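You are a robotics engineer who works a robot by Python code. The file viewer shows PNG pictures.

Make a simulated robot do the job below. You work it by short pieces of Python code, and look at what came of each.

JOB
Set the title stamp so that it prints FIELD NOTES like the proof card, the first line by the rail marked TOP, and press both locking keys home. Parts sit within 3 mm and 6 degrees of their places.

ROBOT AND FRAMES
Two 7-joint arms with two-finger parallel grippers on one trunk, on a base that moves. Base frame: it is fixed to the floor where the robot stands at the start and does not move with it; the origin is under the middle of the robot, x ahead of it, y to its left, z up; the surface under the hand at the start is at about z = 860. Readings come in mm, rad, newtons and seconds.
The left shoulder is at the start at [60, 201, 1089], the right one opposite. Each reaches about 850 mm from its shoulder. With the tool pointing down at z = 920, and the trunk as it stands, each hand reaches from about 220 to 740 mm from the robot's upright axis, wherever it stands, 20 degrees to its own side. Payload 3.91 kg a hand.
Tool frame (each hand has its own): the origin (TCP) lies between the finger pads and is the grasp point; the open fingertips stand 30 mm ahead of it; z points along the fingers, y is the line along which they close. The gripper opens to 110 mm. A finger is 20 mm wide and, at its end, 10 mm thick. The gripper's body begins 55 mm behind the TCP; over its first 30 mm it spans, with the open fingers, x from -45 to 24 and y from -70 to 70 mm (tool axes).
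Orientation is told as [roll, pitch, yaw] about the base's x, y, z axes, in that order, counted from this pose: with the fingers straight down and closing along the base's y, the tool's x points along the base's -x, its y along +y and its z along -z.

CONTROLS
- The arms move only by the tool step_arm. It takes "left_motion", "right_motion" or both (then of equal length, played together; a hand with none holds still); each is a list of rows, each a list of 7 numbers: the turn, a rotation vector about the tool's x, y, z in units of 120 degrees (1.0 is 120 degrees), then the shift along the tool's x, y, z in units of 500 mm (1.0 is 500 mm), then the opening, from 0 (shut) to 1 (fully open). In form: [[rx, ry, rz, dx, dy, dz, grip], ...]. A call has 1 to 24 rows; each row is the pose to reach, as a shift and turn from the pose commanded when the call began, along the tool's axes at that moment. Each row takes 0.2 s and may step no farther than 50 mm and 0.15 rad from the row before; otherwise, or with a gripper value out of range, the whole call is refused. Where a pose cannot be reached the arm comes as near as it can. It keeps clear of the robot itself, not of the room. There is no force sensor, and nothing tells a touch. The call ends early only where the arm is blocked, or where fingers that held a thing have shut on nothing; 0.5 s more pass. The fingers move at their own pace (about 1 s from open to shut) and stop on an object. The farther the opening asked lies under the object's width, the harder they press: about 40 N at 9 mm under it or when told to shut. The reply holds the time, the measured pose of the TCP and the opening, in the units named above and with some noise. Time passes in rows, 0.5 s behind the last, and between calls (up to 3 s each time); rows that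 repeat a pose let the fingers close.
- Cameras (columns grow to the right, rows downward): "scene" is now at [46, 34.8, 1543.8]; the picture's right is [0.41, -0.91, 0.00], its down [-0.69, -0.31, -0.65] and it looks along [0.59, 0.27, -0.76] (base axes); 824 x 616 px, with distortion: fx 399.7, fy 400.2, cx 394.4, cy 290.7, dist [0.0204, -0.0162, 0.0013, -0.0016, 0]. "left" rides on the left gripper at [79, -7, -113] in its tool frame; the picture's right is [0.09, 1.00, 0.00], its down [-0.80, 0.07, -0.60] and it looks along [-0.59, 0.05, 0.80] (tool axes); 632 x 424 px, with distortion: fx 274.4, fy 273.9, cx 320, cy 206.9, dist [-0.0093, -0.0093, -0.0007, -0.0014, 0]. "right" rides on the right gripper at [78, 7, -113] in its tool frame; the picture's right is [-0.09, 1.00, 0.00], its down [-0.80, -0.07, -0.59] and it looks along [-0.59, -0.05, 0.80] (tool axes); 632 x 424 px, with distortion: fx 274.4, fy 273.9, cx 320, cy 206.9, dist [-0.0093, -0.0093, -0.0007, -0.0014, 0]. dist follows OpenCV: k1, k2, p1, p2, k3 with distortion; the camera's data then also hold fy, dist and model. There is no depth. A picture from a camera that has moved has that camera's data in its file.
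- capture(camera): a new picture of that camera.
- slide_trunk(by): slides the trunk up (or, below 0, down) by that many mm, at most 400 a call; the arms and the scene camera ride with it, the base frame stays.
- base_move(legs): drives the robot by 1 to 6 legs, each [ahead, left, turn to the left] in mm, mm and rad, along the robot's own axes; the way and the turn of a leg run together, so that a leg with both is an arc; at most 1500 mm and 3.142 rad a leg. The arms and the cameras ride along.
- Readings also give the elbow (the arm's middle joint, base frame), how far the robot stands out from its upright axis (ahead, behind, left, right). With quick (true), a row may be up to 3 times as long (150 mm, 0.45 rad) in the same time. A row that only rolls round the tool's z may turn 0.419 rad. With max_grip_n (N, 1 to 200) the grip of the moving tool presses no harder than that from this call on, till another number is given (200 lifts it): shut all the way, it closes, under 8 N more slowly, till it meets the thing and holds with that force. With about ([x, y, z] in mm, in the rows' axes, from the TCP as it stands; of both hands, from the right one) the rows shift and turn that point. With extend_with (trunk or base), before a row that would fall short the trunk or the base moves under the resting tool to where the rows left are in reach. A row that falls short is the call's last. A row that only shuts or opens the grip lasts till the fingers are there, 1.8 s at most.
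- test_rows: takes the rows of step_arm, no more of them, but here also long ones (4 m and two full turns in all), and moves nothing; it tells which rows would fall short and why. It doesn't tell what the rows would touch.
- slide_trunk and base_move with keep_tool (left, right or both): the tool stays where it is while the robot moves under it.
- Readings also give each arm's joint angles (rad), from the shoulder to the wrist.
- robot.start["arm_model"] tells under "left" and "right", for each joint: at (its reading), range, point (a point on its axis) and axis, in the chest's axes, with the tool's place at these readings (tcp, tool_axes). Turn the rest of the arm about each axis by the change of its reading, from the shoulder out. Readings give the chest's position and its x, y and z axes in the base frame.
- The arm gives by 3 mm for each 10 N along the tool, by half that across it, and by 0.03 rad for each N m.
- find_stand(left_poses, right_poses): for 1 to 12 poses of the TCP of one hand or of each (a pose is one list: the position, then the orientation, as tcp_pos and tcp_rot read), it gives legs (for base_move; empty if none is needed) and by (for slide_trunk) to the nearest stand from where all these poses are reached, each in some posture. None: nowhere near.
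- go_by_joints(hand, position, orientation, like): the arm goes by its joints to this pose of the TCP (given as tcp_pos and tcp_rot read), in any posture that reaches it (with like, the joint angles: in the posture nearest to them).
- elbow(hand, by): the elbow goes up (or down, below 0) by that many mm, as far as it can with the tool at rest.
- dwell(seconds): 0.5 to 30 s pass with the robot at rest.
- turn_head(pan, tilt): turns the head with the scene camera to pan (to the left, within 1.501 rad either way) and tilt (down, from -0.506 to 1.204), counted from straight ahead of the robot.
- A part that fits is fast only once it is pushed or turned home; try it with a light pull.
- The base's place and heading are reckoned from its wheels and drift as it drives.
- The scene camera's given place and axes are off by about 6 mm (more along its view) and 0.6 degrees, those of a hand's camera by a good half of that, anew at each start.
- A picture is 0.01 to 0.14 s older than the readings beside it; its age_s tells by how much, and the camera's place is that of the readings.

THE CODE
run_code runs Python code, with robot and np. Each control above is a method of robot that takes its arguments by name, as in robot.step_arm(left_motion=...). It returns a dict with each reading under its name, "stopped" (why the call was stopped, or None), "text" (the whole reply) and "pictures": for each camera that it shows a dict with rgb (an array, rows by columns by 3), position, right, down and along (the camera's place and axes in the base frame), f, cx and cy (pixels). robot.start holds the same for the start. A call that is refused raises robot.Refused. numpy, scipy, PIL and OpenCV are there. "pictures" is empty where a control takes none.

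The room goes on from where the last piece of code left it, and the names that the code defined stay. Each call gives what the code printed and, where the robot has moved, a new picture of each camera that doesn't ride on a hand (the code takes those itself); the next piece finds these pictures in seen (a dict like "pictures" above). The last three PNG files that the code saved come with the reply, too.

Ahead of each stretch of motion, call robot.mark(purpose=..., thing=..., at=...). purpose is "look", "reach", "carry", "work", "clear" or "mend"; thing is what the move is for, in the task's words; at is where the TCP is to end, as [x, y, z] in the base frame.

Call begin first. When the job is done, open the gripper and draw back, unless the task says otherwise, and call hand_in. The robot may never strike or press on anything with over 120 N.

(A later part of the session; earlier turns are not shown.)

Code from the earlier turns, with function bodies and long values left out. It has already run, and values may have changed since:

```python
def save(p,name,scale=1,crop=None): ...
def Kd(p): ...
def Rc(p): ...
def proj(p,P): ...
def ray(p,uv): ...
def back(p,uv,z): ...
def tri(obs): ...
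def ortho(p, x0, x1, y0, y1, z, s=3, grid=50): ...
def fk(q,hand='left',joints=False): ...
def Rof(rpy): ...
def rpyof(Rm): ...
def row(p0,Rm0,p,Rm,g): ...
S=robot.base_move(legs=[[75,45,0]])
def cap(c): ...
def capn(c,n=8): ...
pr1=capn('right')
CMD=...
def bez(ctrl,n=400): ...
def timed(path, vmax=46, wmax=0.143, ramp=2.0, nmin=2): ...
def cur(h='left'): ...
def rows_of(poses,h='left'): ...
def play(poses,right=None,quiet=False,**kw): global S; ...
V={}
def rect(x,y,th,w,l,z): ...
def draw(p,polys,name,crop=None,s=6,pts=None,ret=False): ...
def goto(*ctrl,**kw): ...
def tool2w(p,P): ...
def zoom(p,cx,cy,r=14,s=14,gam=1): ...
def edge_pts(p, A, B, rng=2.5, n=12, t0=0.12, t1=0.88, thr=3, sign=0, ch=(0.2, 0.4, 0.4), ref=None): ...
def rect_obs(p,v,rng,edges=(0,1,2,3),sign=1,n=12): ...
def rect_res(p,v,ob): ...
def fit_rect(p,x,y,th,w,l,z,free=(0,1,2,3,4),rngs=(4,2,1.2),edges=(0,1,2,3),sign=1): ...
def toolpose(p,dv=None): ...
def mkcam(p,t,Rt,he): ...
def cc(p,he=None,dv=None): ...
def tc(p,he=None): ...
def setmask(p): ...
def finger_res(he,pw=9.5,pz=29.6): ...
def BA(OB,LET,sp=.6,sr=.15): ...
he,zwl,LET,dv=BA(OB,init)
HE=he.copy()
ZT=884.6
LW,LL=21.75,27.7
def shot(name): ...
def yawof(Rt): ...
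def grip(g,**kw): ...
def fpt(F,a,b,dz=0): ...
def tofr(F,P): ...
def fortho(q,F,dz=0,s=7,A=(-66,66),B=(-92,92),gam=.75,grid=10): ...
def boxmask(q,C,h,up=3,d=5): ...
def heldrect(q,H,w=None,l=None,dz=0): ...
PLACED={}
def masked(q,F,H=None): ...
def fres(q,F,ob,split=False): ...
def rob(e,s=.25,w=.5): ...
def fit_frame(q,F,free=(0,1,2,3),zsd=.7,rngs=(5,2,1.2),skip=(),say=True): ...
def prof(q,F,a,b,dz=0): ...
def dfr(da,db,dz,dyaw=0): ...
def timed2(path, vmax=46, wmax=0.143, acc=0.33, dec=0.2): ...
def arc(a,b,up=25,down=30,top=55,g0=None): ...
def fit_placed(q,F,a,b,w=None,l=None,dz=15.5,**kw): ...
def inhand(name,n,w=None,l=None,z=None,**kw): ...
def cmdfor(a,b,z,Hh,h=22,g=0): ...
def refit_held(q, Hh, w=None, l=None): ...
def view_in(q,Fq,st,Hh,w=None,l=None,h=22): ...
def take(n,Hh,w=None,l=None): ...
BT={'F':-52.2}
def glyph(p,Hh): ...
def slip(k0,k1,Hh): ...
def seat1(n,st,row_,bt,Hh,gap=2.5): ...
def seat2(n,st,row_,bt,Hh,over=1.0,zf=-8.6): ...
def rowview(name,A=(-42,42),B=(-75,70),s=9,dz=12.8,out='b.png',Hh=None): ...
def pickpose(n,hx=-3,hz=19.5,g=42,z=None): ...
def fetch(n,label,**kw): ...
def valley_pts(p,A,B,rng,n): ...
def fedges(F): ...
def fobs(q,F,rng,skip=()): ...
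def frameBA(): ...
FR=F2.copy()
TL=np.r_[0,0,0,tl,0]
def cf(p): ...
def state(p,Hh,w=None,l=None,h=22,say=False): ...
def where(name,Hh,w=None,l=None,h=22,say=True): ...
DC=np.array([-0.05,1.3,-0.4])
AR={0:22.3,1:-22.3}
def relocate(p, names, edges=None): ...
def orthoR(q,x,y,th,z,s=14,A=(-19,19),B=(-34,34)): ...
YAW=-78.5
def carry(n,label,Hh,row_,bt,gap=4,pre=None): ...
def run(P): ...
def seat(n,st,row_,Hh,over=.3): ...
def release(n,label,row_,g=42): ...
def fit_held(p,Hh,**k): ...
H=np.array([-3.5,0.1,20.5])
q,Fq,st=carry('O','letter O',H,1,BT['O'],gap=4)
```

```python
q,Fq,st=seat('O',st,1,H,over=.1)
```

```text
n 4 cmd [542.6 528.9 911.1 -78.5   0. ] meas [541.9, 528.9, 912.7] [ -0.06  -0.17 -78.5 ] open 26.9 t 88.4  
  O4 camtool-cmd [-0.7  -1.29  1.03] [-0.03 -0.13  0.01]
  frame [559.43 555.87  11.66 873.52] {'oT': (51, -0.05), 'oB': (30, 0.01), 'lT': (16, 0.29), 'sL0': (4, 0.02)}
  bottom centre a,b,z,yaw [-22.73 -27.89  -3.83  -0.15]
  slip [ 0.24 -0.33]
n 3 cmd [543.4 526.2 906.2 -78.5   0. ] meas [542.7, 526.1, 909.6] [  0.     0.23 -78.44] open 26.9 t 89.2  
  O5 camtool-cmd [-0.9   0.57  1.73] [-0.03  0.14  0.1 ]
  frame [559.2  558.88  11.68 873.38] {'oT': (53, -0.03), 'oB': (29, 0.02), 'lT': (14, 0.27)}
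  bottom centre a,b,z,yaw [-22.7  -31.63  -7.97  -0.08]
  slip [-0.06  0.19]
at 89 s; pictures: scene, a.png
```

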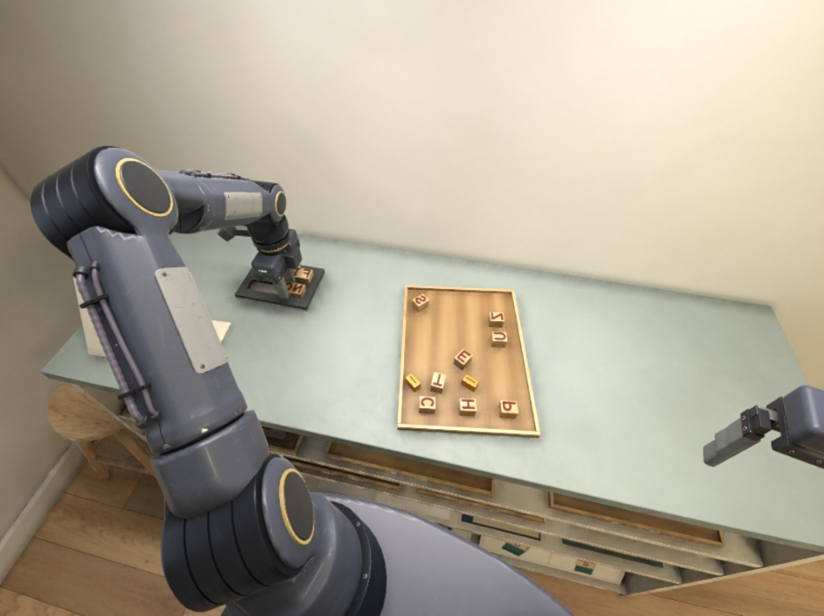

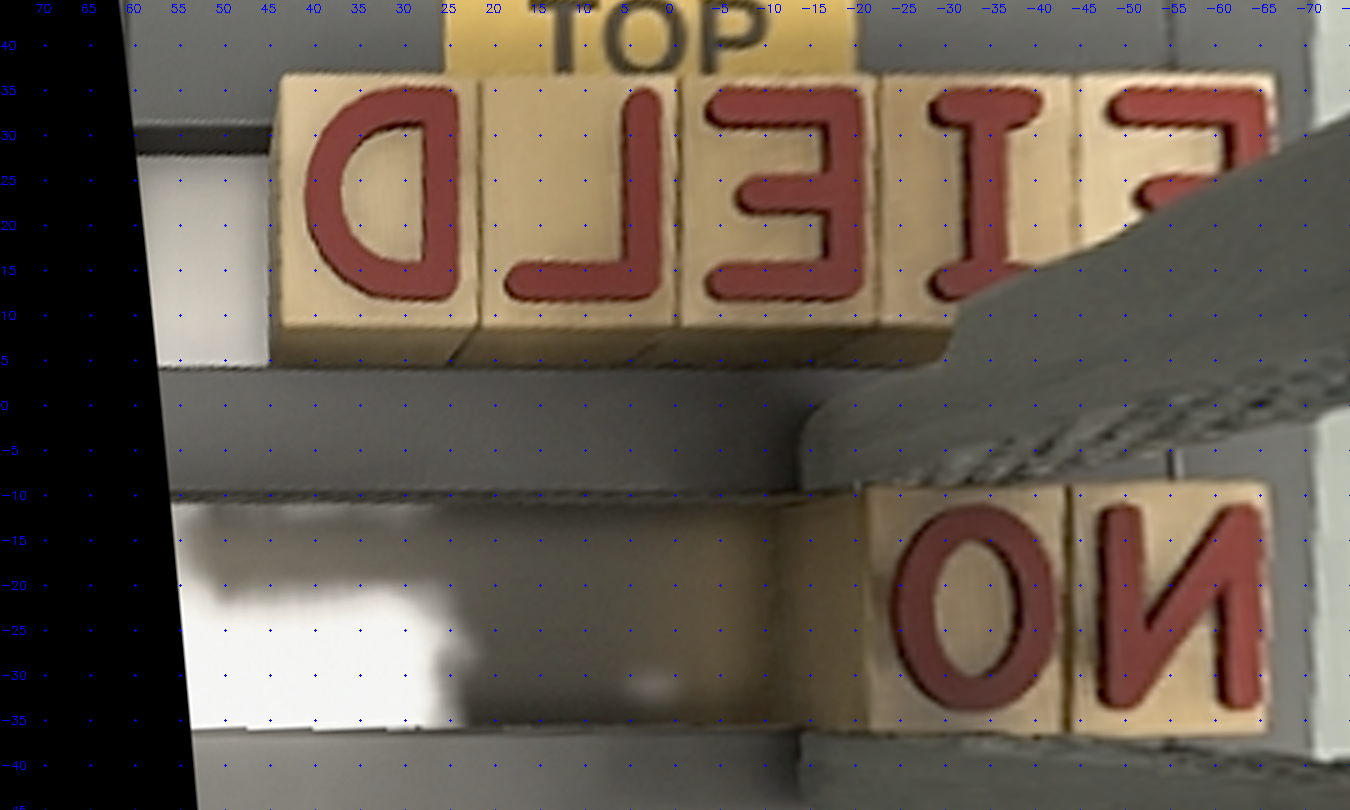

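```python
_fe=fedges
XS=[23.6,1.6,-20.4,-42.4]
def fedges(F):
    E=_fe(F)
    for i,b in enumerate(XS): E['x%d'%i]=(fpt(F,10,b,13.5),fpt(F,35,b,13.5),None,None,None)
    return E
def masked(q,F,H=None):
    q=dict(q); m=q['mask'].copy()
    if H is not None: m|=boxmask(q,heldrect(q,H),22)
    q['mask0']=m.copy()
    for a,b in PLACED.values(): m|=boxmask(q,rect(*fpt(F,a,b)[:2],F[2],23,29,F[3]+13.5),13.5,up=0,d=5)
    q['mask']=m; return q
def fobs(q,F,rng,skip=()):
    ob={}; q0=dict(q); q0['mask']=q.get('mask0',q['mask']); q0['fl']=np.repeat(q['fl'][...,:1]*1.0,3,2)
    for n,(A,B,ref,sg,ch) in fedges(F).items():
        if n in skip: continue
        if sg is None: o=valley_pts(q0 if n[0]=='x' else q,A,B,min(rng,3.5),7)
        else: o=edge_pts(q,A,B,rng,n=max(6,int(np.linalg.norm(B-A)/3)),t0=.06 if n[0]=='o' else .15,t1=.94 if n[0]=='o' else .85,sign=sg,ch=ch,ref=ref)
        if len(o)>2: ob[n]=[np.array([x[k] for x in o]) for k in range(3)]
    return ob
for k in ('O3','O4','O5'): print(k,state(V[k],H,say=True)[2])
qO=relocate(V['O2'],['T','E1']); qD=relocate(V['D2'],['P','E1']); q0=relocate(V['v0'],['T','P','E1','S'])
save(np.hstack([ortho(q_,400,520,110,230,ZT,5,10) for q_ in (qO,q0)]),'a.png')
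for q_ in (qO,q0):
    try: print('C',fit_rect(q_,425,152,111,LW,LL,ZT)[0])
    except Exception as e: print(e)
```

```text
frame [561.21 556.21  11.64 872.43] {'oT': (51, -0.03), 'oB': (32, 0.04), 'oR': (13, -0.31), 'lT': (16, 0.28), 'lL': (5, -0.15), 'lR': (5, 0.06), 'sL0': (6, -0.14), 'sR0': (5, -0.09), 'x0': (7, 0.45), 'x1': (7, 0.14), 'x2': (7, -0.07)}
O3 [-21.186 -27.      5.034  -0.197]
  frame [559.41 555.98  11.62 873.51] {'oT': (51, -0.03), 'oB': (30, 0.05), 'oR': (15, -0.28), 'lT': (16, 0.32), 'lL': (4, -0.36), 'lR': (3, 0.24), 'sL0': (3, -0.24), 'sR0': (4, -0.16), 'x0': (7, 0.28), 'x1': (7, 0.08), 'x2': (7, -0.32)}
O4 [-22.707 -28.014  -3.808  -0.109]
  frame [559.64 556.83  11.7  873.3 ] {'oT': (50, -0.05), 'oB': (29, 0.02), 'oR': (15, -0.2), 'lT': (16, 0.3), 'lL': (4, -0.41), 'lR': (4, 0.17), 'sR0': (4, 0.04), 'x0': (7, 0.3), 'x1': (7, -0.0), 'x2': (7, -0.3)}
O5 [-22.715 -29.528  -7.89   -0.097]
Traceback (most recent call last):
  File "code50", line 23, in <module>
    qO=relocate(V['O2'],['T','E1']); qD=relocate(V['D2'],['P','E1']); q0=relocate(V['v0'],['T','P','E1','S'])
  File "code36", line 9, in relocate
    d=least_squares(lambda d:np.r_[np.concatenate([rob(rect_res(cc(p,HE,d),np.r_[LET[n],LW,LL,ZT],o),max(.25,rng/5)) for n,o in ob.items()]),d/np.r_[1,1,.7,.1,.1,.1]],d).x
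      ~~~~~~~~~~~~~^^^^^^^^^^^^^^^^^^^^^^^^^^^^^^^^^^^^^^^^^^^^^^^^^^^^^^^^^^^^^^^^^^^^^^^^^^^^^^^^^^^^^^^^^^^^^^^^^^^^^^^^^^^^^^^^^^^^^^^^^^^^^^^^^^^^^^^^^^^^^^^^^^^^^^
  File "code36", line 9, in <lambda>
    d=least_squares(lambda d:np.r_[np.concatenate([rob(rect_res(cc(p,HE,d),np.r_[LET[n],LW,LL,ZT],o),max(.25,rng/5)) for n,o in ob.items()]),d/np.r_[1,1,.7,.1,.1,.1]],d).x
                                   ~~~~~~~~~~~~~~^^^^^^^^^^^^^^^^^^^^^^^^^^^^^^^^^^^^^^^^^^^^^^^^^^^^^^^^^^^^^^^^^^^^^^^^^^^^^^^^^^^^^^^^^^^
ValueError: need at least one array to concatenate
at 89 s; pictures: none, as the robot has not moved
```

```python
qO=cc(V['O2']); qD=cc(V['D2']); q0=relocate(V['v0'],['T','P','E1','S'])
save(np.hstack([ortho(q_,400,520,110,230,ZT,4.4,10) for q_ in (qO,q0,pr1)]),'a.png')
pr1['fl']=pr1['rgb'].astype(np.float32)
for q_ in (qO,q0,pr1):
  for n,i in (('C',(425,152,111)),('T',(475,150.5,188))):
    try: print(n,fit_rect(q_,*i,LW,LL,ZT,rngs=(2,1.5,1))[0])
    except Exception as e: print(e)
```

```text
reloc [-0.11 -0.46  0.54 -0.03 -0.04 -0.07]
arrays used as indices must be of integer (or boolean) type
arrays used as indices must be of integer (or boolean) type
C [426.371 152.012 111.763  21.659  28.282 884.6  ]
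T [474.129 149.8   188.443  22.042  27.917 884.6  ]
C [424.633 152.989 111.3    21.734  27.689 884.6  ]
T [475.751 151.944 188.987  22.047  28.085 884.6  ]
at 89 s; pictures: a.png
```

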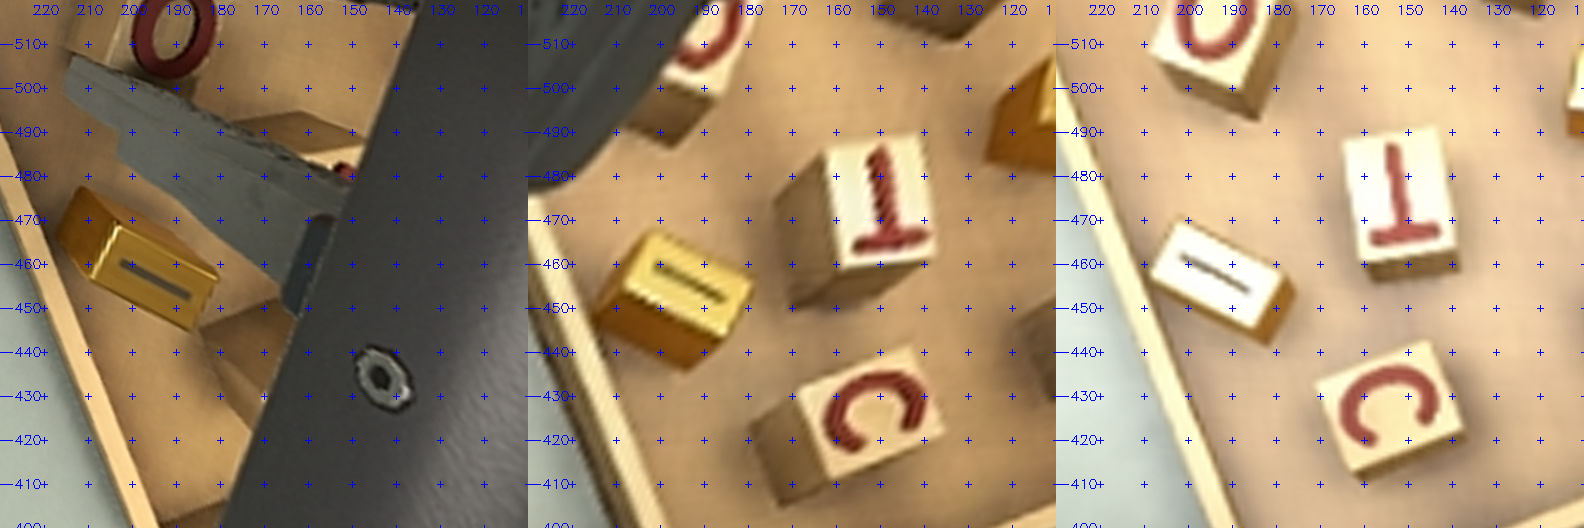

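```python
release('O','letter O',1,g=34)
LET['T'][2]=8.4; LET['C']=np.array([426,152,111.6])
tg=pickpose('T',hx=3,hz=21,g=36); hv=tg+[0,0,18,0,0]
robot.mark(purpose="reach",thing="letter T",at=tg[:3].round(1).tolist())
run(timed2(arc(cur(),hv,down=14)))
H,dy,v=inhand('T0','T')
```

```text
n 1 cmd [543.4 526.2 906.2 -78.5  34. ] meas [540.7, 524.6, 907.7] [ -0.11   0.29 -78.44] open 33.8 t 90.0  
  O6 camtool-cmd [-1.67 -2.07 -0.52] [-0.07  0.17  0.12]
  frame [559.35 555.86  11.74 873.05]
n 14 cmd [474.3 148.5 923.6 -81.6  36. ] meas [473.8, 147.0, 923.6] [  0.     0.17 -81.53] open 33.8 t 93.7  
  T0 camtool-cmd [ 0.78 -0.24 -1.17] [ 0.06  0.2  -0.06]
  fit [472.55 150.74   7.66  21.16  27.75 884.6 ] 0.12 in tool [ 2.69 -2.15 37.84] yaw -0.68
at 94 s; pictures: scene, b.png, g.png
```

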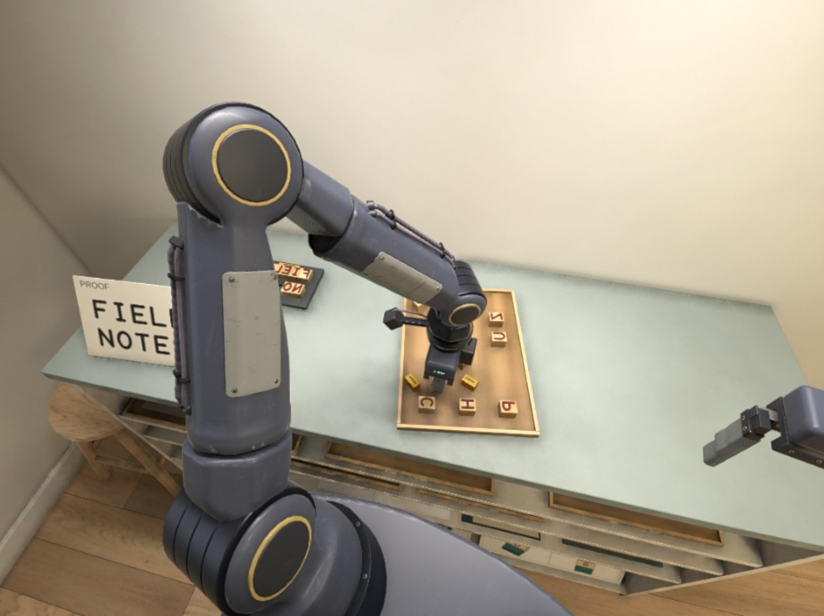

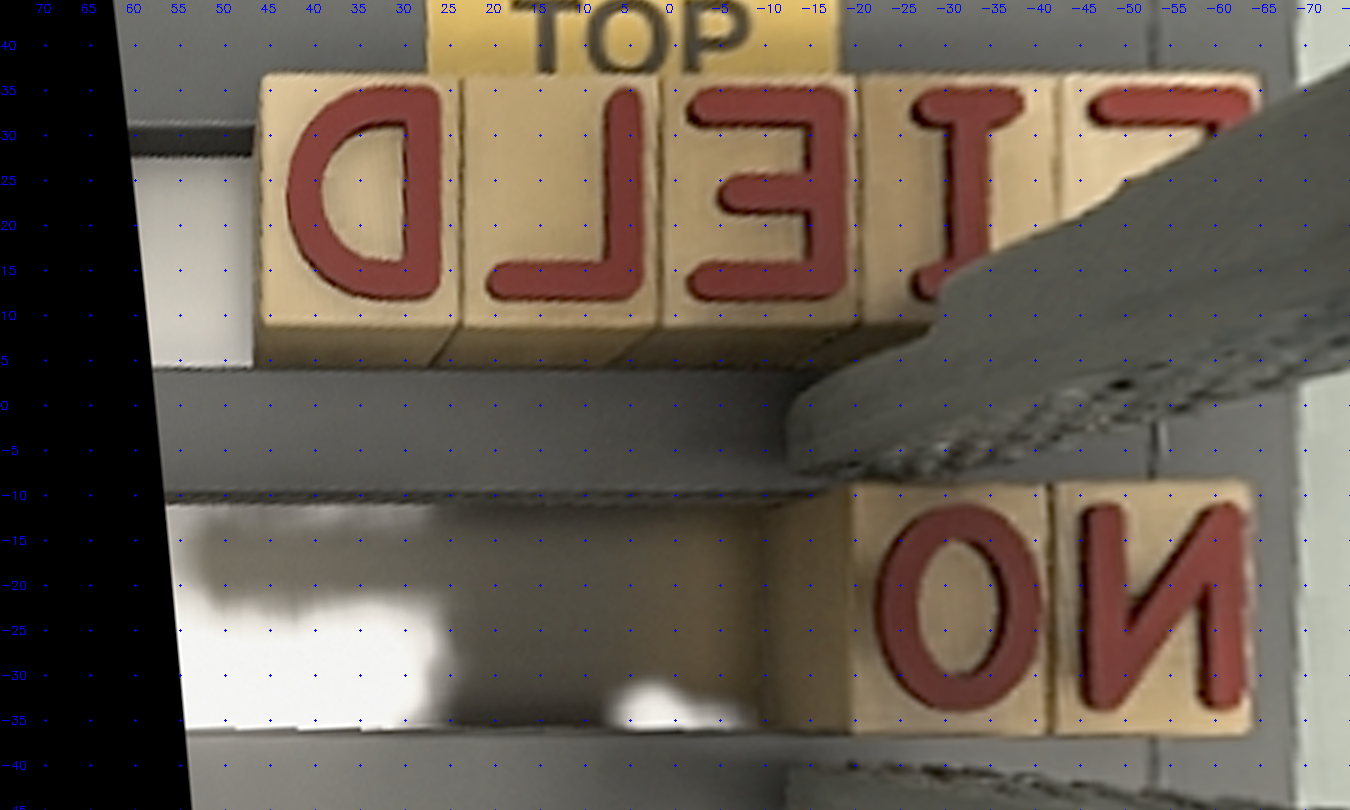

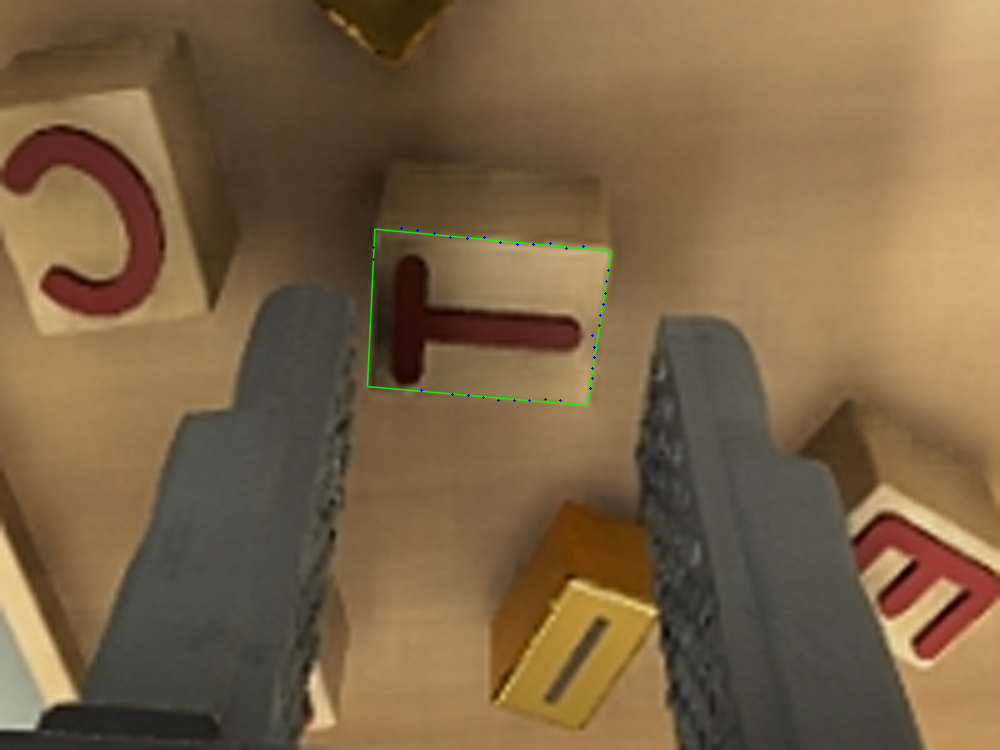

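```python
d=CMD['left']['R']@np.array([H[0]-3,H[1],H[2]-21]); c=cur(); c[4]=37
play(np.array([c+np.r_[d[:2]*a_,d[2]*b_,0,0] for a_,b_ in ((.8,.1),(1,.35),(1,.75),(1,1))]))
H,dy,v=inhand('T1','T')
```

```text
n 4 cmd [472.2 147.9 906.8 -81.6  37. ] meas [471.9, 146.7, 907.9] [  0.     0.17 -81.53] open 37.2 t 94.9  
  T1 camtool-cmd [-0.19 -0.86  0.55] [-0.03  0.14 -0.06]
  fit [472.73 148.82   8.57  21.97  26.88 884.6 ] 0.14 in tool [ 1.62  1.02 22.71] yaw 0.23
at 95 s; pictures: scene, g.png
```

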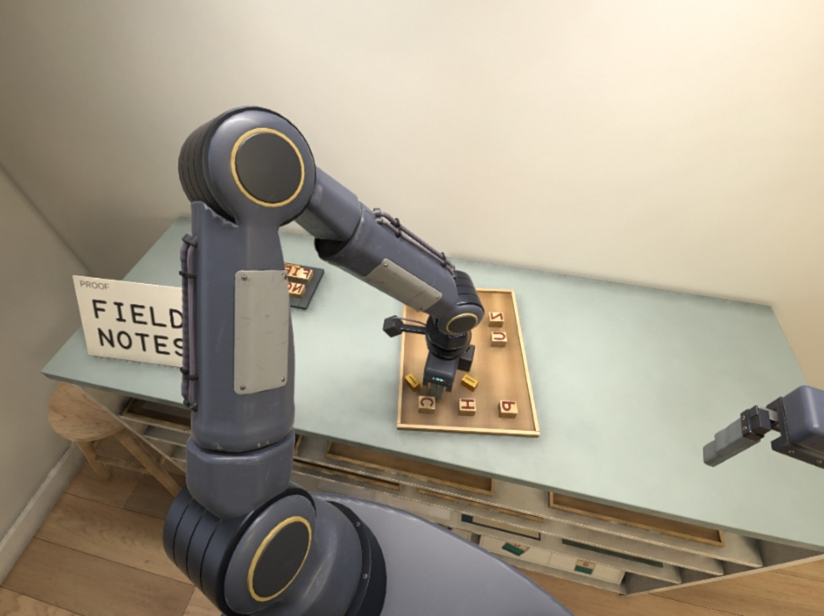

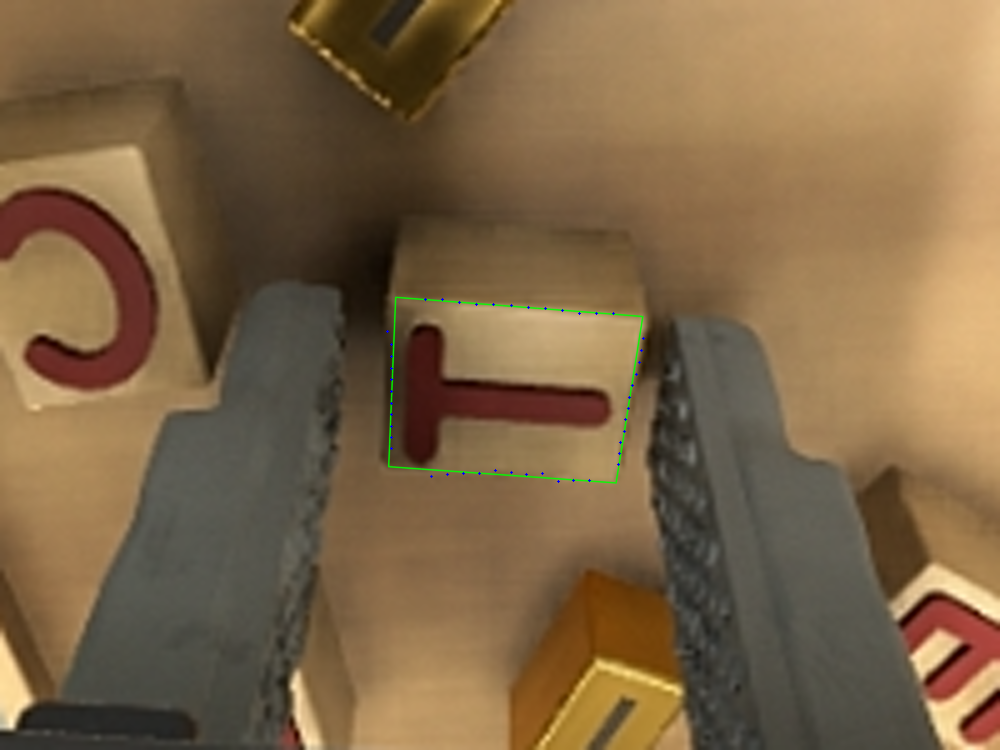

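```python
H=np.array([1.8,0.1,22.3])
def cmdfor2(a,b,z,Hh,h=22,g=0): return np.r_[fpt(FR,a+Hh[1],b+Hh[0],z+Hh[2]+h)+DC+[-1.5,0,0],YAW+180.1,g]
def longturn(a,b,n=24,up=25,down=8,top=50,wy=None):
    path=arc(a,b,up=up,down=down,top=top); s=np.r_[0,np.cumsum(np.linalg.norm(np.diff(path[:,:3],axis=0),axis=1))]
    w=np.ones(n); w[:3]=[.25,.55,.8]; w[-5:]=[.85,.7,.5,.3,.12]; ss=np.cumsum(w)/w.sum()*s[-1]
    P=np.stack([np.interp(ss,s,path[:,k]) for k in range(5)],1)
    if wy is None: wy=np.ones(n); wy[:3]=[.1,.5,.95]; wy[-2:]=[.8,.35]
    P[:,3]=a[3]+(b[3]-a[3])*np.cumsum(wy)/wy.sum(); return P
BT.update(T=-8.2,E1=13.8,S=35.8)
grip(0); shot('T2'); assert 24.5<S['left_opening']<29.5
tg=cmdfor2(AR[1],BT['T']+4,22,H); P=longturn(cur(),tg); print(np.radians(np.abs(np.diff(P[:,3])).max()),P[:4].round(1),P[-5:].round(1))
robot.mark(purpose="carry",thing="letter T",at=cmdfor2(AR[1],BT['T'],-8.6,H)[:3].round(1).tolist())
run(P)
def state(p,Hh,w=None,l=None,h=22,say=False):
    q=masked(cf(p),FR,Hh); F=fit_frame(q,FR,say=say,skip=('oL',)); C=heldrect(q,Hh,w,l,dz=h); ab=tofr(F,C).mean(0); zz=C[:,2].mean()-F[3]; dy=(yawof(q['Rt'])+90-F[2]+90)%180-90
    return q,F,np.r_[ab,zz,dy]
q,Fq,st=where('T2b',H); view_in(q,Fq,st,H); save(fortho(q,Fq),'b.png')
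```

```text
n 1 cmd [472.2 147.9 906.8 -81.6   0. ] meas [470.6, 147.2, 908.2] [ -0.11   0.23 -81.53] open 27.1 t 95.9  
  T2 camtool-cmd [-0.66 -0.44  0.09] [-0.18  0.31 -0.  ]
0.147347612426434 [[472.2 147.9 912.5 -80.8   0. ]
 [472.2 147.9 925.1 -76.5   0. ]
 [473.1 153.4 941.6 -68.5   0. ]
 [476.3 173.4 952.2 -60.1   0. ]] [[534.4 529.3 964.1  75.    0. ]
 [536.8 543.7 957.4  83.4   0. ]
 [537.9 550.5 948.6  91.9   0. ]
 [537.9 550.6 941.7  98.6   0. ]
 [537.9 550.6 939.  101.6   0. ]]
Traceback (most recent call last):
  File "code54", line 14, in <module>
    run(P)
    ~~~^^^
  File "code42", line 23, in run
    r=robot.test_rows(left_motion=rows_of(P)); assert r['text'].startswith('every row'),r['text']
                                                      ~~~~~~~~~~~~~~~~~~~~^^^^^^^^^^^^^
AssertionError: left hand would fall short: row 23, 24 (row 23: joint 7 at its end (1 is at the shoulder); short by 1.0 mm and 1.484 rad; another posture of the arm reaches the last pose; with extend_with the robot looks for a place from which the rows are in reach)
at 96 s; pictures: scene
```

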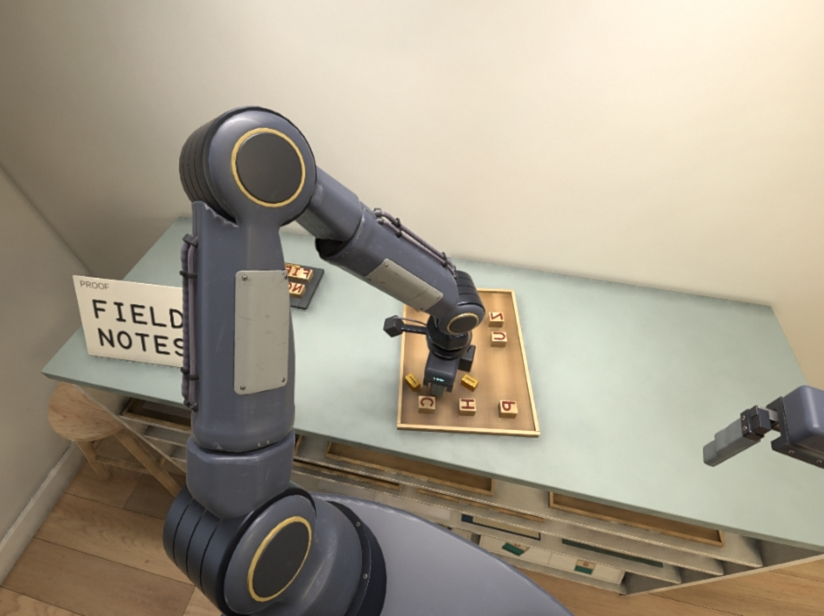

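```python
def rows_of(poses,h='left'):
    c=CMD[h]; out=[]
    for q in poses:
        r=row(c['p'],c['R'],q[:3],c['R'],q[4]); r[:3]=[0,0,-(q[3]-c['yaw'])/120]; out.append([float(x) for x in r])
    return out
print(rows_of(P)[5][:3],row(CMD['left']['p'],CMD['left']['R'],P[5,:3],Rof([0,0,np.radians(P[5,3])]),0)[:3])
run(P)
def state(p,Hh,w=None,l=None,h=22,say=False):
    q=masked(cf(p),FR,Hh); F=fit_frame(q,FR,say=say,skip=('oL',)); C=heldrect(q,Hh,w,l,dz=h); ab=tofr(F,C).mean(0); zz=C[:,2].mean()-F[3]; dy=(yawof(q['Rt'])+90-F[2]+90)%180-90
    return q,F,np.r_[ab,zz,dy]
q,Fq,st=where('T2b',H); view_in(q,Fq,st,H); save(fortho(q,Fq),'b.png')
```

```text
[0.0, 0.0, -0.3201075268817204] [np.float64(0.0), np.float64(0.0), np.float64(-0.32010752688172045)]
n 24 cmd [537.9 550.6 939.  101.6   0. ] meas [534.2, 551.0, 941.4] [  0.06  -0.06 101.7 ] open 27.1 t 101.8  
  T2b camtool-cmd [-2.41  0.25 -0.07] [ 0.08 -0.13  0.05]
  frame [559.01 557.1   11.82 872.96] {'oT': (54, -0.07), 'oB': (29, 0.0), 'oR': (12, 0.01), 'lT': (16, 0.21)}
  bottom centre a,b,z,yaw [-24.41  -3.16  21.63  -0.18]
at 102 s; pictures: scene, a.png, b.png
```

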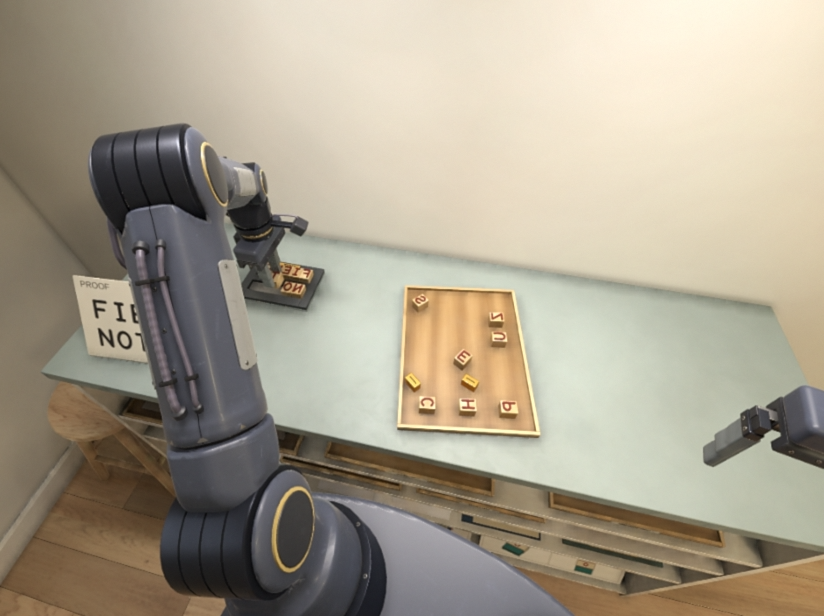

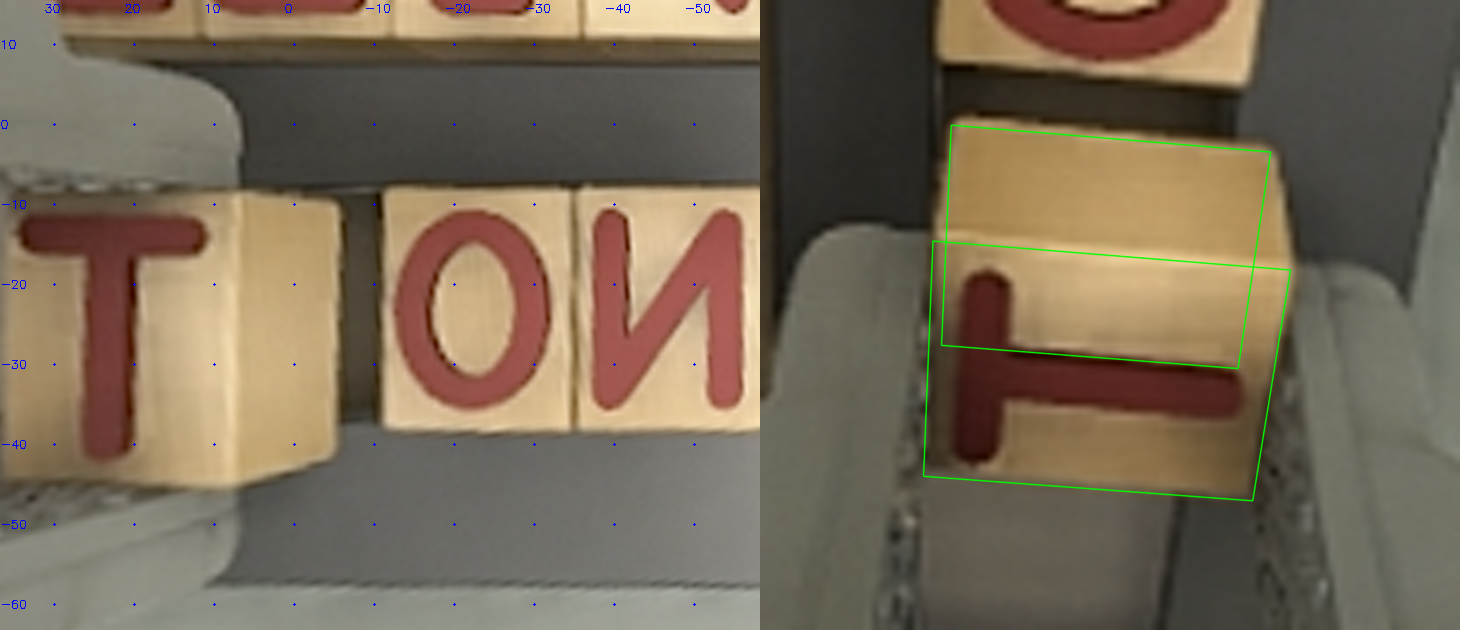

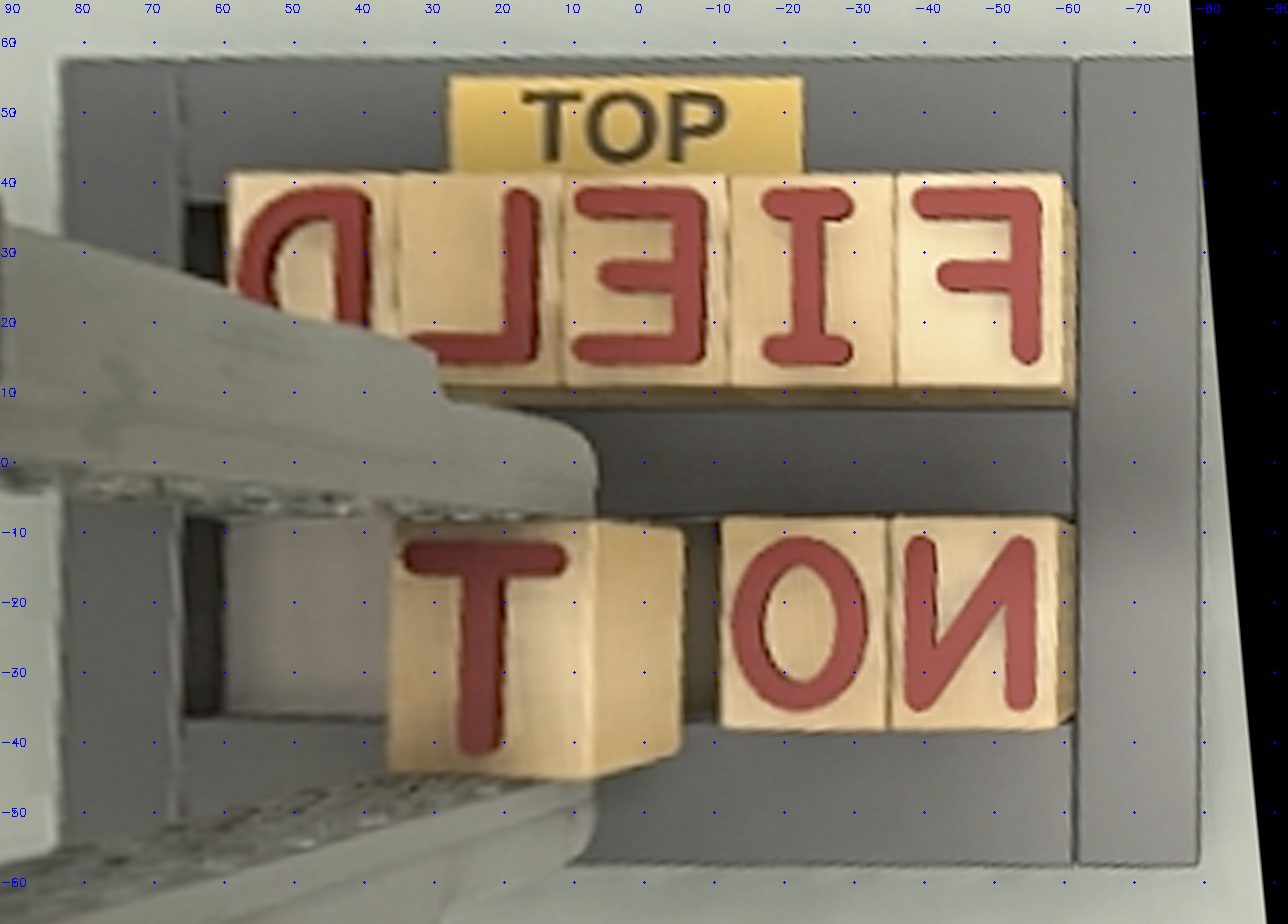

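```python
def bestframe(q,say=False):
    best=None
    for db in (0,-2.5,2.5,-5,5):
        F0=FR.copy(); F0[:2]=fpt(FR,0,db)[:2]
        try: F=fit_frame(q,F0,say=False,skip=('oL',))
        except Exception: continue
        r=fres(q,F,fobs(q,F,1.2,('oL',)),True); sc_=sum((np.abs(e)<.6).sum() for n,e in r.items() if n not in('oT','oB','lT','lB'))
        if best is None or sc_>best[0]: best=(sc_,F,r)
    if say: print('  frame',best[1][:4].round(2),{n:(len(e),round(float(np.median(e)),2)) for n,e in best[2].items()})
    return best[1]
def state(p,Hh,w=None,l=None,h=22,say=False):
    q=masked(cf(p),FR,Hh); F=bestframe(q,say); C=heldrect(q,Hh,w,l,dz=h); ab=tofr(F,C).mean(0); zz=C[:,2].mean()-F[3]; dy=(yawof(q['Rt'])+90-F[2]+90)%180-90
    return q,F,np.r_[ab,zz,dy]
TL0=TL.copy()
for s_ in (1,0,-1):
    TL=TL0*s_; print(s_,state(V['T2b'],H,say=True)[2])
TL=TL0
```

```text
frame [558.47 559.43  11.86 873.1 ] {'oT': (54, -0.09), 'oB': (28, -0.09), 'oR': (26, 0.12), 'lT': (16, 0.2), 'lL': (4, -0.06), 'lR': (5, -0.18), 'sL0': (7, -0.8), 'sR0': (5, -0.1), 'sR1': (6, 0.05), 'sR2': (7, 0.2), 'x0': (3, 0.5), 'x1': (6, 0.95), 'x2': (7, 1.0), 'x3': (5, 1.1)}
1 [-24.367  -5.541  21.489  -0.212]
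  frame [558.35 559.67  11.82 872.95] {'oT': (54, -0.08), 'oB': (28, -0.08), 'oR': (25, 0.14), 'lT': (16, 0.19), 'lL': (4, 0.1), 'lR': (5, -0.22), 'sL0': (7, -0.5), 'sL2': (3, -0.5), 'sR0': (5, -0.1), 'sR1': (6, 0.05), 'sR2': (7, 0.2), 'x0': (3, 0.6), 'x1': (6, 1.0), 'x2': (7, 1.0), 'x3': (5, 1.0)}
0 [-24.352  -5.636  21.626  -0.176]
  frame [558.24 559.91  11.78 872.83] {'oT': (54, -0.08), 'oB': (28, -0.1), 'oR': (25, 0.12), 'lT': (16, 0.19), 'lL': (4, 0.27), 'lR': (4, -0.26), 'sL0': (7, -0.2), 'sL2': (3, -0.2), 'sR0': (5, 0.0), 'sR1': (6, 0.05), 'sR2': (7, 0.1), 'x0': (3, 0.7), 'x1': (6, 1.0), 'x2': (7, 0.9), 'x3': (7, 0.9)}
-1 [-24.34   -5.726  21.748  -0.135]
at 102 s; pictures: none, as the robot has not moved
```

```python
def cf(p): return cc(p,HE,TL0*(1 if p['cmd'][3]<0 else -1))
XS=[23.9,1.9,-20.1,-42.05]
def fedges(F):
    E=_fe(F)
    for i,b in enumerate(XS): E['x%d'%i]=(fpt(F,10,b,14),fpt(F,35,b,14),None,None,None)
    return E
q,Fq,st=state(V['T2b'],H,say=True); print(st)
c=cur(); da=AR[1]-st[0]; db=BT['T']+3.2-st[1]; dz=3.5-st[2]
play(np.array([c+dfr(da*a_,db*a_,dz*b_) for a_,b_ in ((.7,.12),(1,.45),(1,.8),(1,1))]))
q,Fq,st=where('T3',H); view_in(q,Fq,st,H)
```

```text
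frame [558.24 559.9   11.78 872.82] {'oT': (54, -0.09), 'oB': (28, -0.1), 'oR': (25, 0.12), 'lT': (16, 0.19), 'lL': (4, 0.29), 'lR': (4, -0.28), 'sL0': (7, -0.2), 'sL2': (3, -0.2), 'sR0': (5, 0.0), 'sR1': (6, 0.05), 'sR2': (7, 0.1), 'x0': (3, 0.0), 'x1': (7, 0.3), 'x2': (7, 0.2), 'x3': (7, 0.1)}
[-24.342  -5.723  21.753  -0.132]
n 4 cmd [539.8 551.8 920.7 101.6   0. ] meas [539.2, 550.2, 921.3] [  0.06  -0.06 101.7 ] open 27.1 t 103.0  
  T3 camtool-cmd [ 0.59  0.12 -0.  ] [ 0.04 -0.07  0.04]
  frame [559.63 559.62  11.79 873.5 ] {'oT': (54, -0.07), 'oB': (29, -0.04), 'oR': (25, 0.08), 'lT': (16, 0.19), 'lL': (5, 0.4), 'lR': (6, -0.48), 'sL0': (5, -0.1), 'sR0': (5, 0.1), 'sR1': (7, 0.0), 'sR2': (6, 0.1), 'x1': (5, 0.2), 'x2': (7, -0.1), 'x3': (7, 0.1)}
  bottom centre a,b,z,yaw [-20.62  -5.22   2.88  -0.15]
at 103 s; pictures: scene, a.png
```

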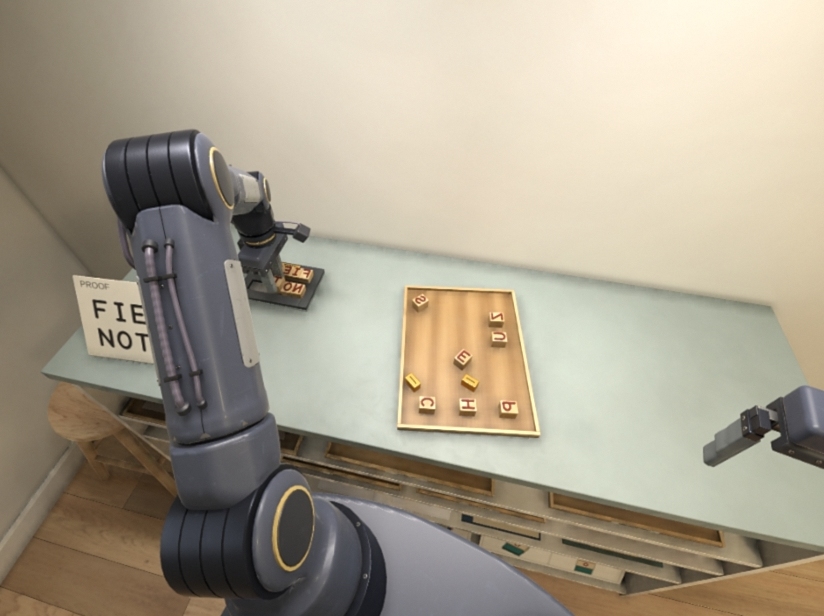

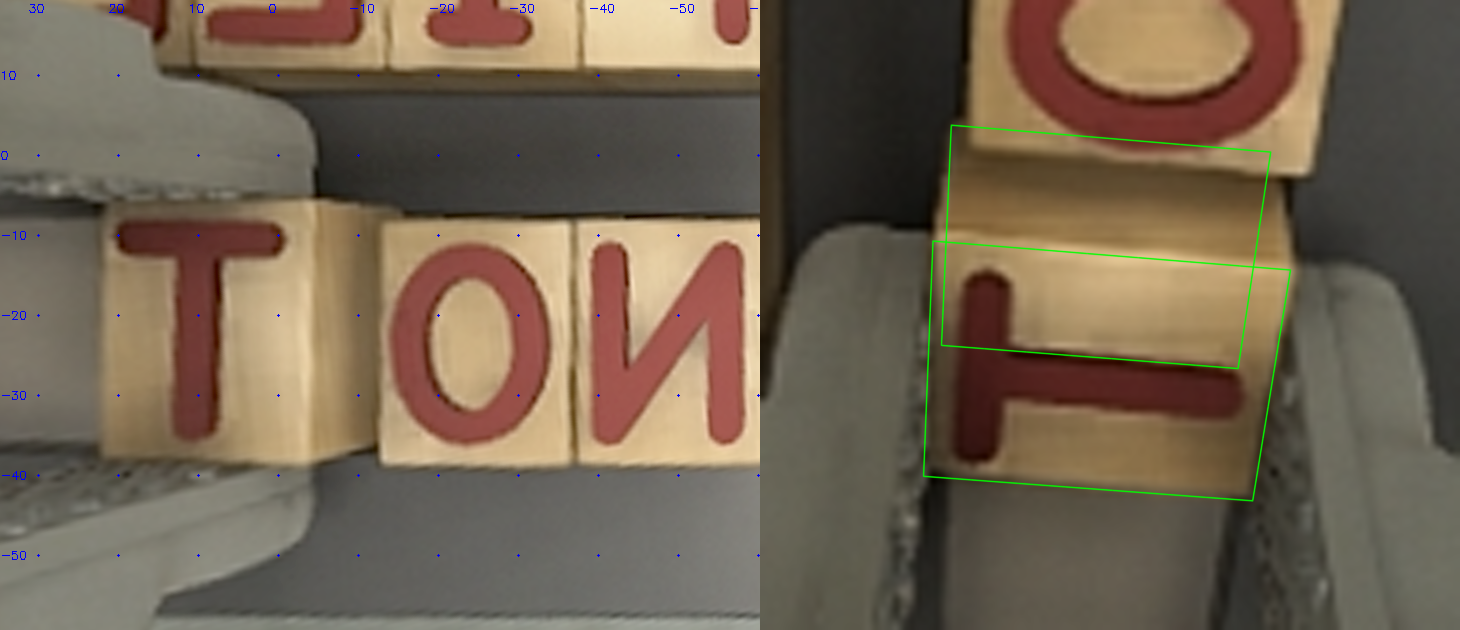

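```python
H=np.array([2.1,0.15,22.3]); st[1]-=.3
def seat(n,st,row_,Hh,over=.3):
    q,Fq,st=seat1(n,st,row_,BT[n],Hh,gap=2.5)
    q,Fq,st=seat2(n,st,row_,BT[n],Hh,over=over,zf=-8.1)
    save(fortho(q,Fq,dz=14,s=9,A=(-45,45),B=(-75,75),grid=5),'a.png'); return q,Fq,st
q,Fq,st=seat('T',st,1,H,over=.2)
```

```text
n 4 cmd [538.2 551.2 914.3 101.6   0. ] meas [536.1, 550.0, 915.0] [ -0.06   0.06 101.7 ] open 27.1 t 104.3  
  T4 camtool-cmd [ 0.39 -0.28  0.02] [-0.03 -0.1   0.04]
  frame [559.59 560.12  11.76 873.51] {'oT': (51, -0.08), 'oB': (27, -0.04), 'oR': (29, 0.1), 'lT': (16, 0.23), 'lL': (5, 0.38), 'lR': (5, -0.43), 'sL0': (6, -0.1), 'sL2': (3, -0.2), 'sR0': (5, 0.1), 'sR1': (7, 0.1), 'sR2': (7, 0.1), 'x1': (5, 0.0), 'x2': (7, 0.1), 'x3': (7, 0.2)}
  bottom centre a,b,z,yaw [-22.57  -6.53  -3.49  -0.12]
  slip [ 0.02 -0.04]
n 3 cmd [538.8 549.4 909.7 101.6   0. ] meas [536.8, 547.8, 910.2] [ -0.06  -0.06 101.7 ] open 27.1 t 105.1  
  T5 camtool-cmd [-1.14 -0.34 -0.23] [-0.02 -0.13  0.09]
  frame [558.43 559.17  11.82 873.13] {'oT': (48, -0.11), 'oB': (26, -0.08), 'oR': (33, 0.13), 'lT': (16, 0.21), 'lL': (4, 0.43), 'lR': (4, -0.59), 'sR0': (4, 0.1), 'sR1': (6, 0.15), 'sR2': (7, 0.2), 'x1': (5, 0.3), 'x2': (7, 0.2), 'x3': (7, 0.1)}
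  bottom centre a,b,z,yaw [-22.61  -7.41  -7.96  -0.14]
  slip [-0.04  0.05]
at 105 s; pictures: scene, a.png
```

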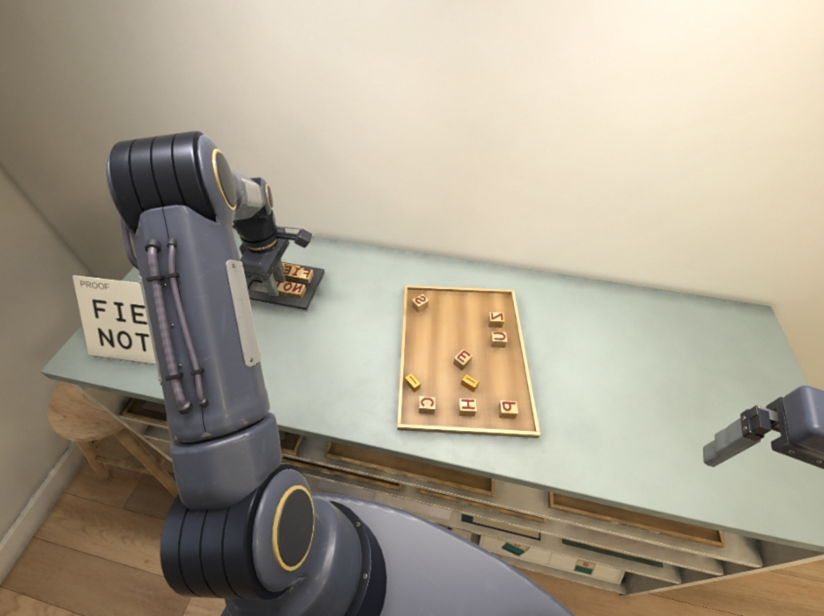

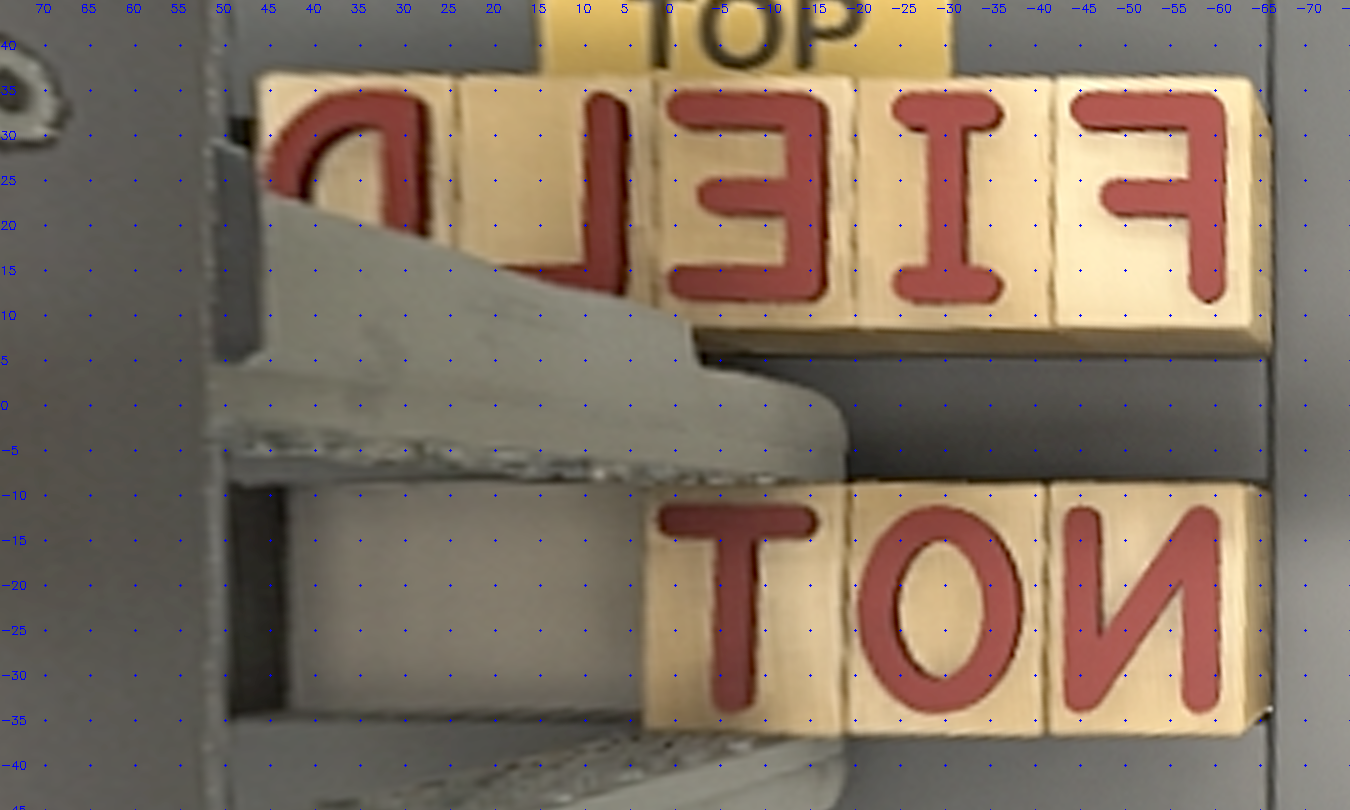

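```python
def release(n,label,row_,g=42):
    robot.mark(purpose="clear",thing=label,at=(cur()[:3]+[0,0,25]).round(1).tolist())
    grip(g); PLACED[n]=(AR[row_],BT[n])
    p=shot(n+'6'); q=cf(p); Fq=bestframe(masked(q,FR)); print('  frame',Fq[:4].round(2))
    save(fortho(q,Fq,dz=14,s=9,A=(-45,45),B=(-75,75),grid=5),'b.png')
release('T','letter T',1,g=34)
fetch('E1','letter E',hz=21,g=40)
H,dy,v=inhand('E11','E1')
```

```text
n 1 cmd [538.8 549.4 909.7 101.6  34. ] meas [536.6, 547.8, 910.3] [ -0.06  -0.06 101.7 ] open 34.1 t 105.9  
  T6 camtool-cmd [-1.25 -0.31 -0.11] [-0.04 -0.15  0.12]
  frame [558.47 559.23  11.82 873.1 ]
15
n 15 cmd [538.  122.7 905.6  70.9  40. ] meas [536.3, 122.5, 905.9] [ 0.34 -0.17 71.39] open 40.1 t 110.0  
  E11 camtool-cmd [ 0.87  0.36 -0.61] [ 0.24 -0.12  0.34]
  fit [538.01 122.44 160.34  20.66  27.01 884.6 ] 0.13 in tool [ 0.87  0.51 20.39] yaw -0.94
at 110 s; pictures: scene, b.png, g.png
```

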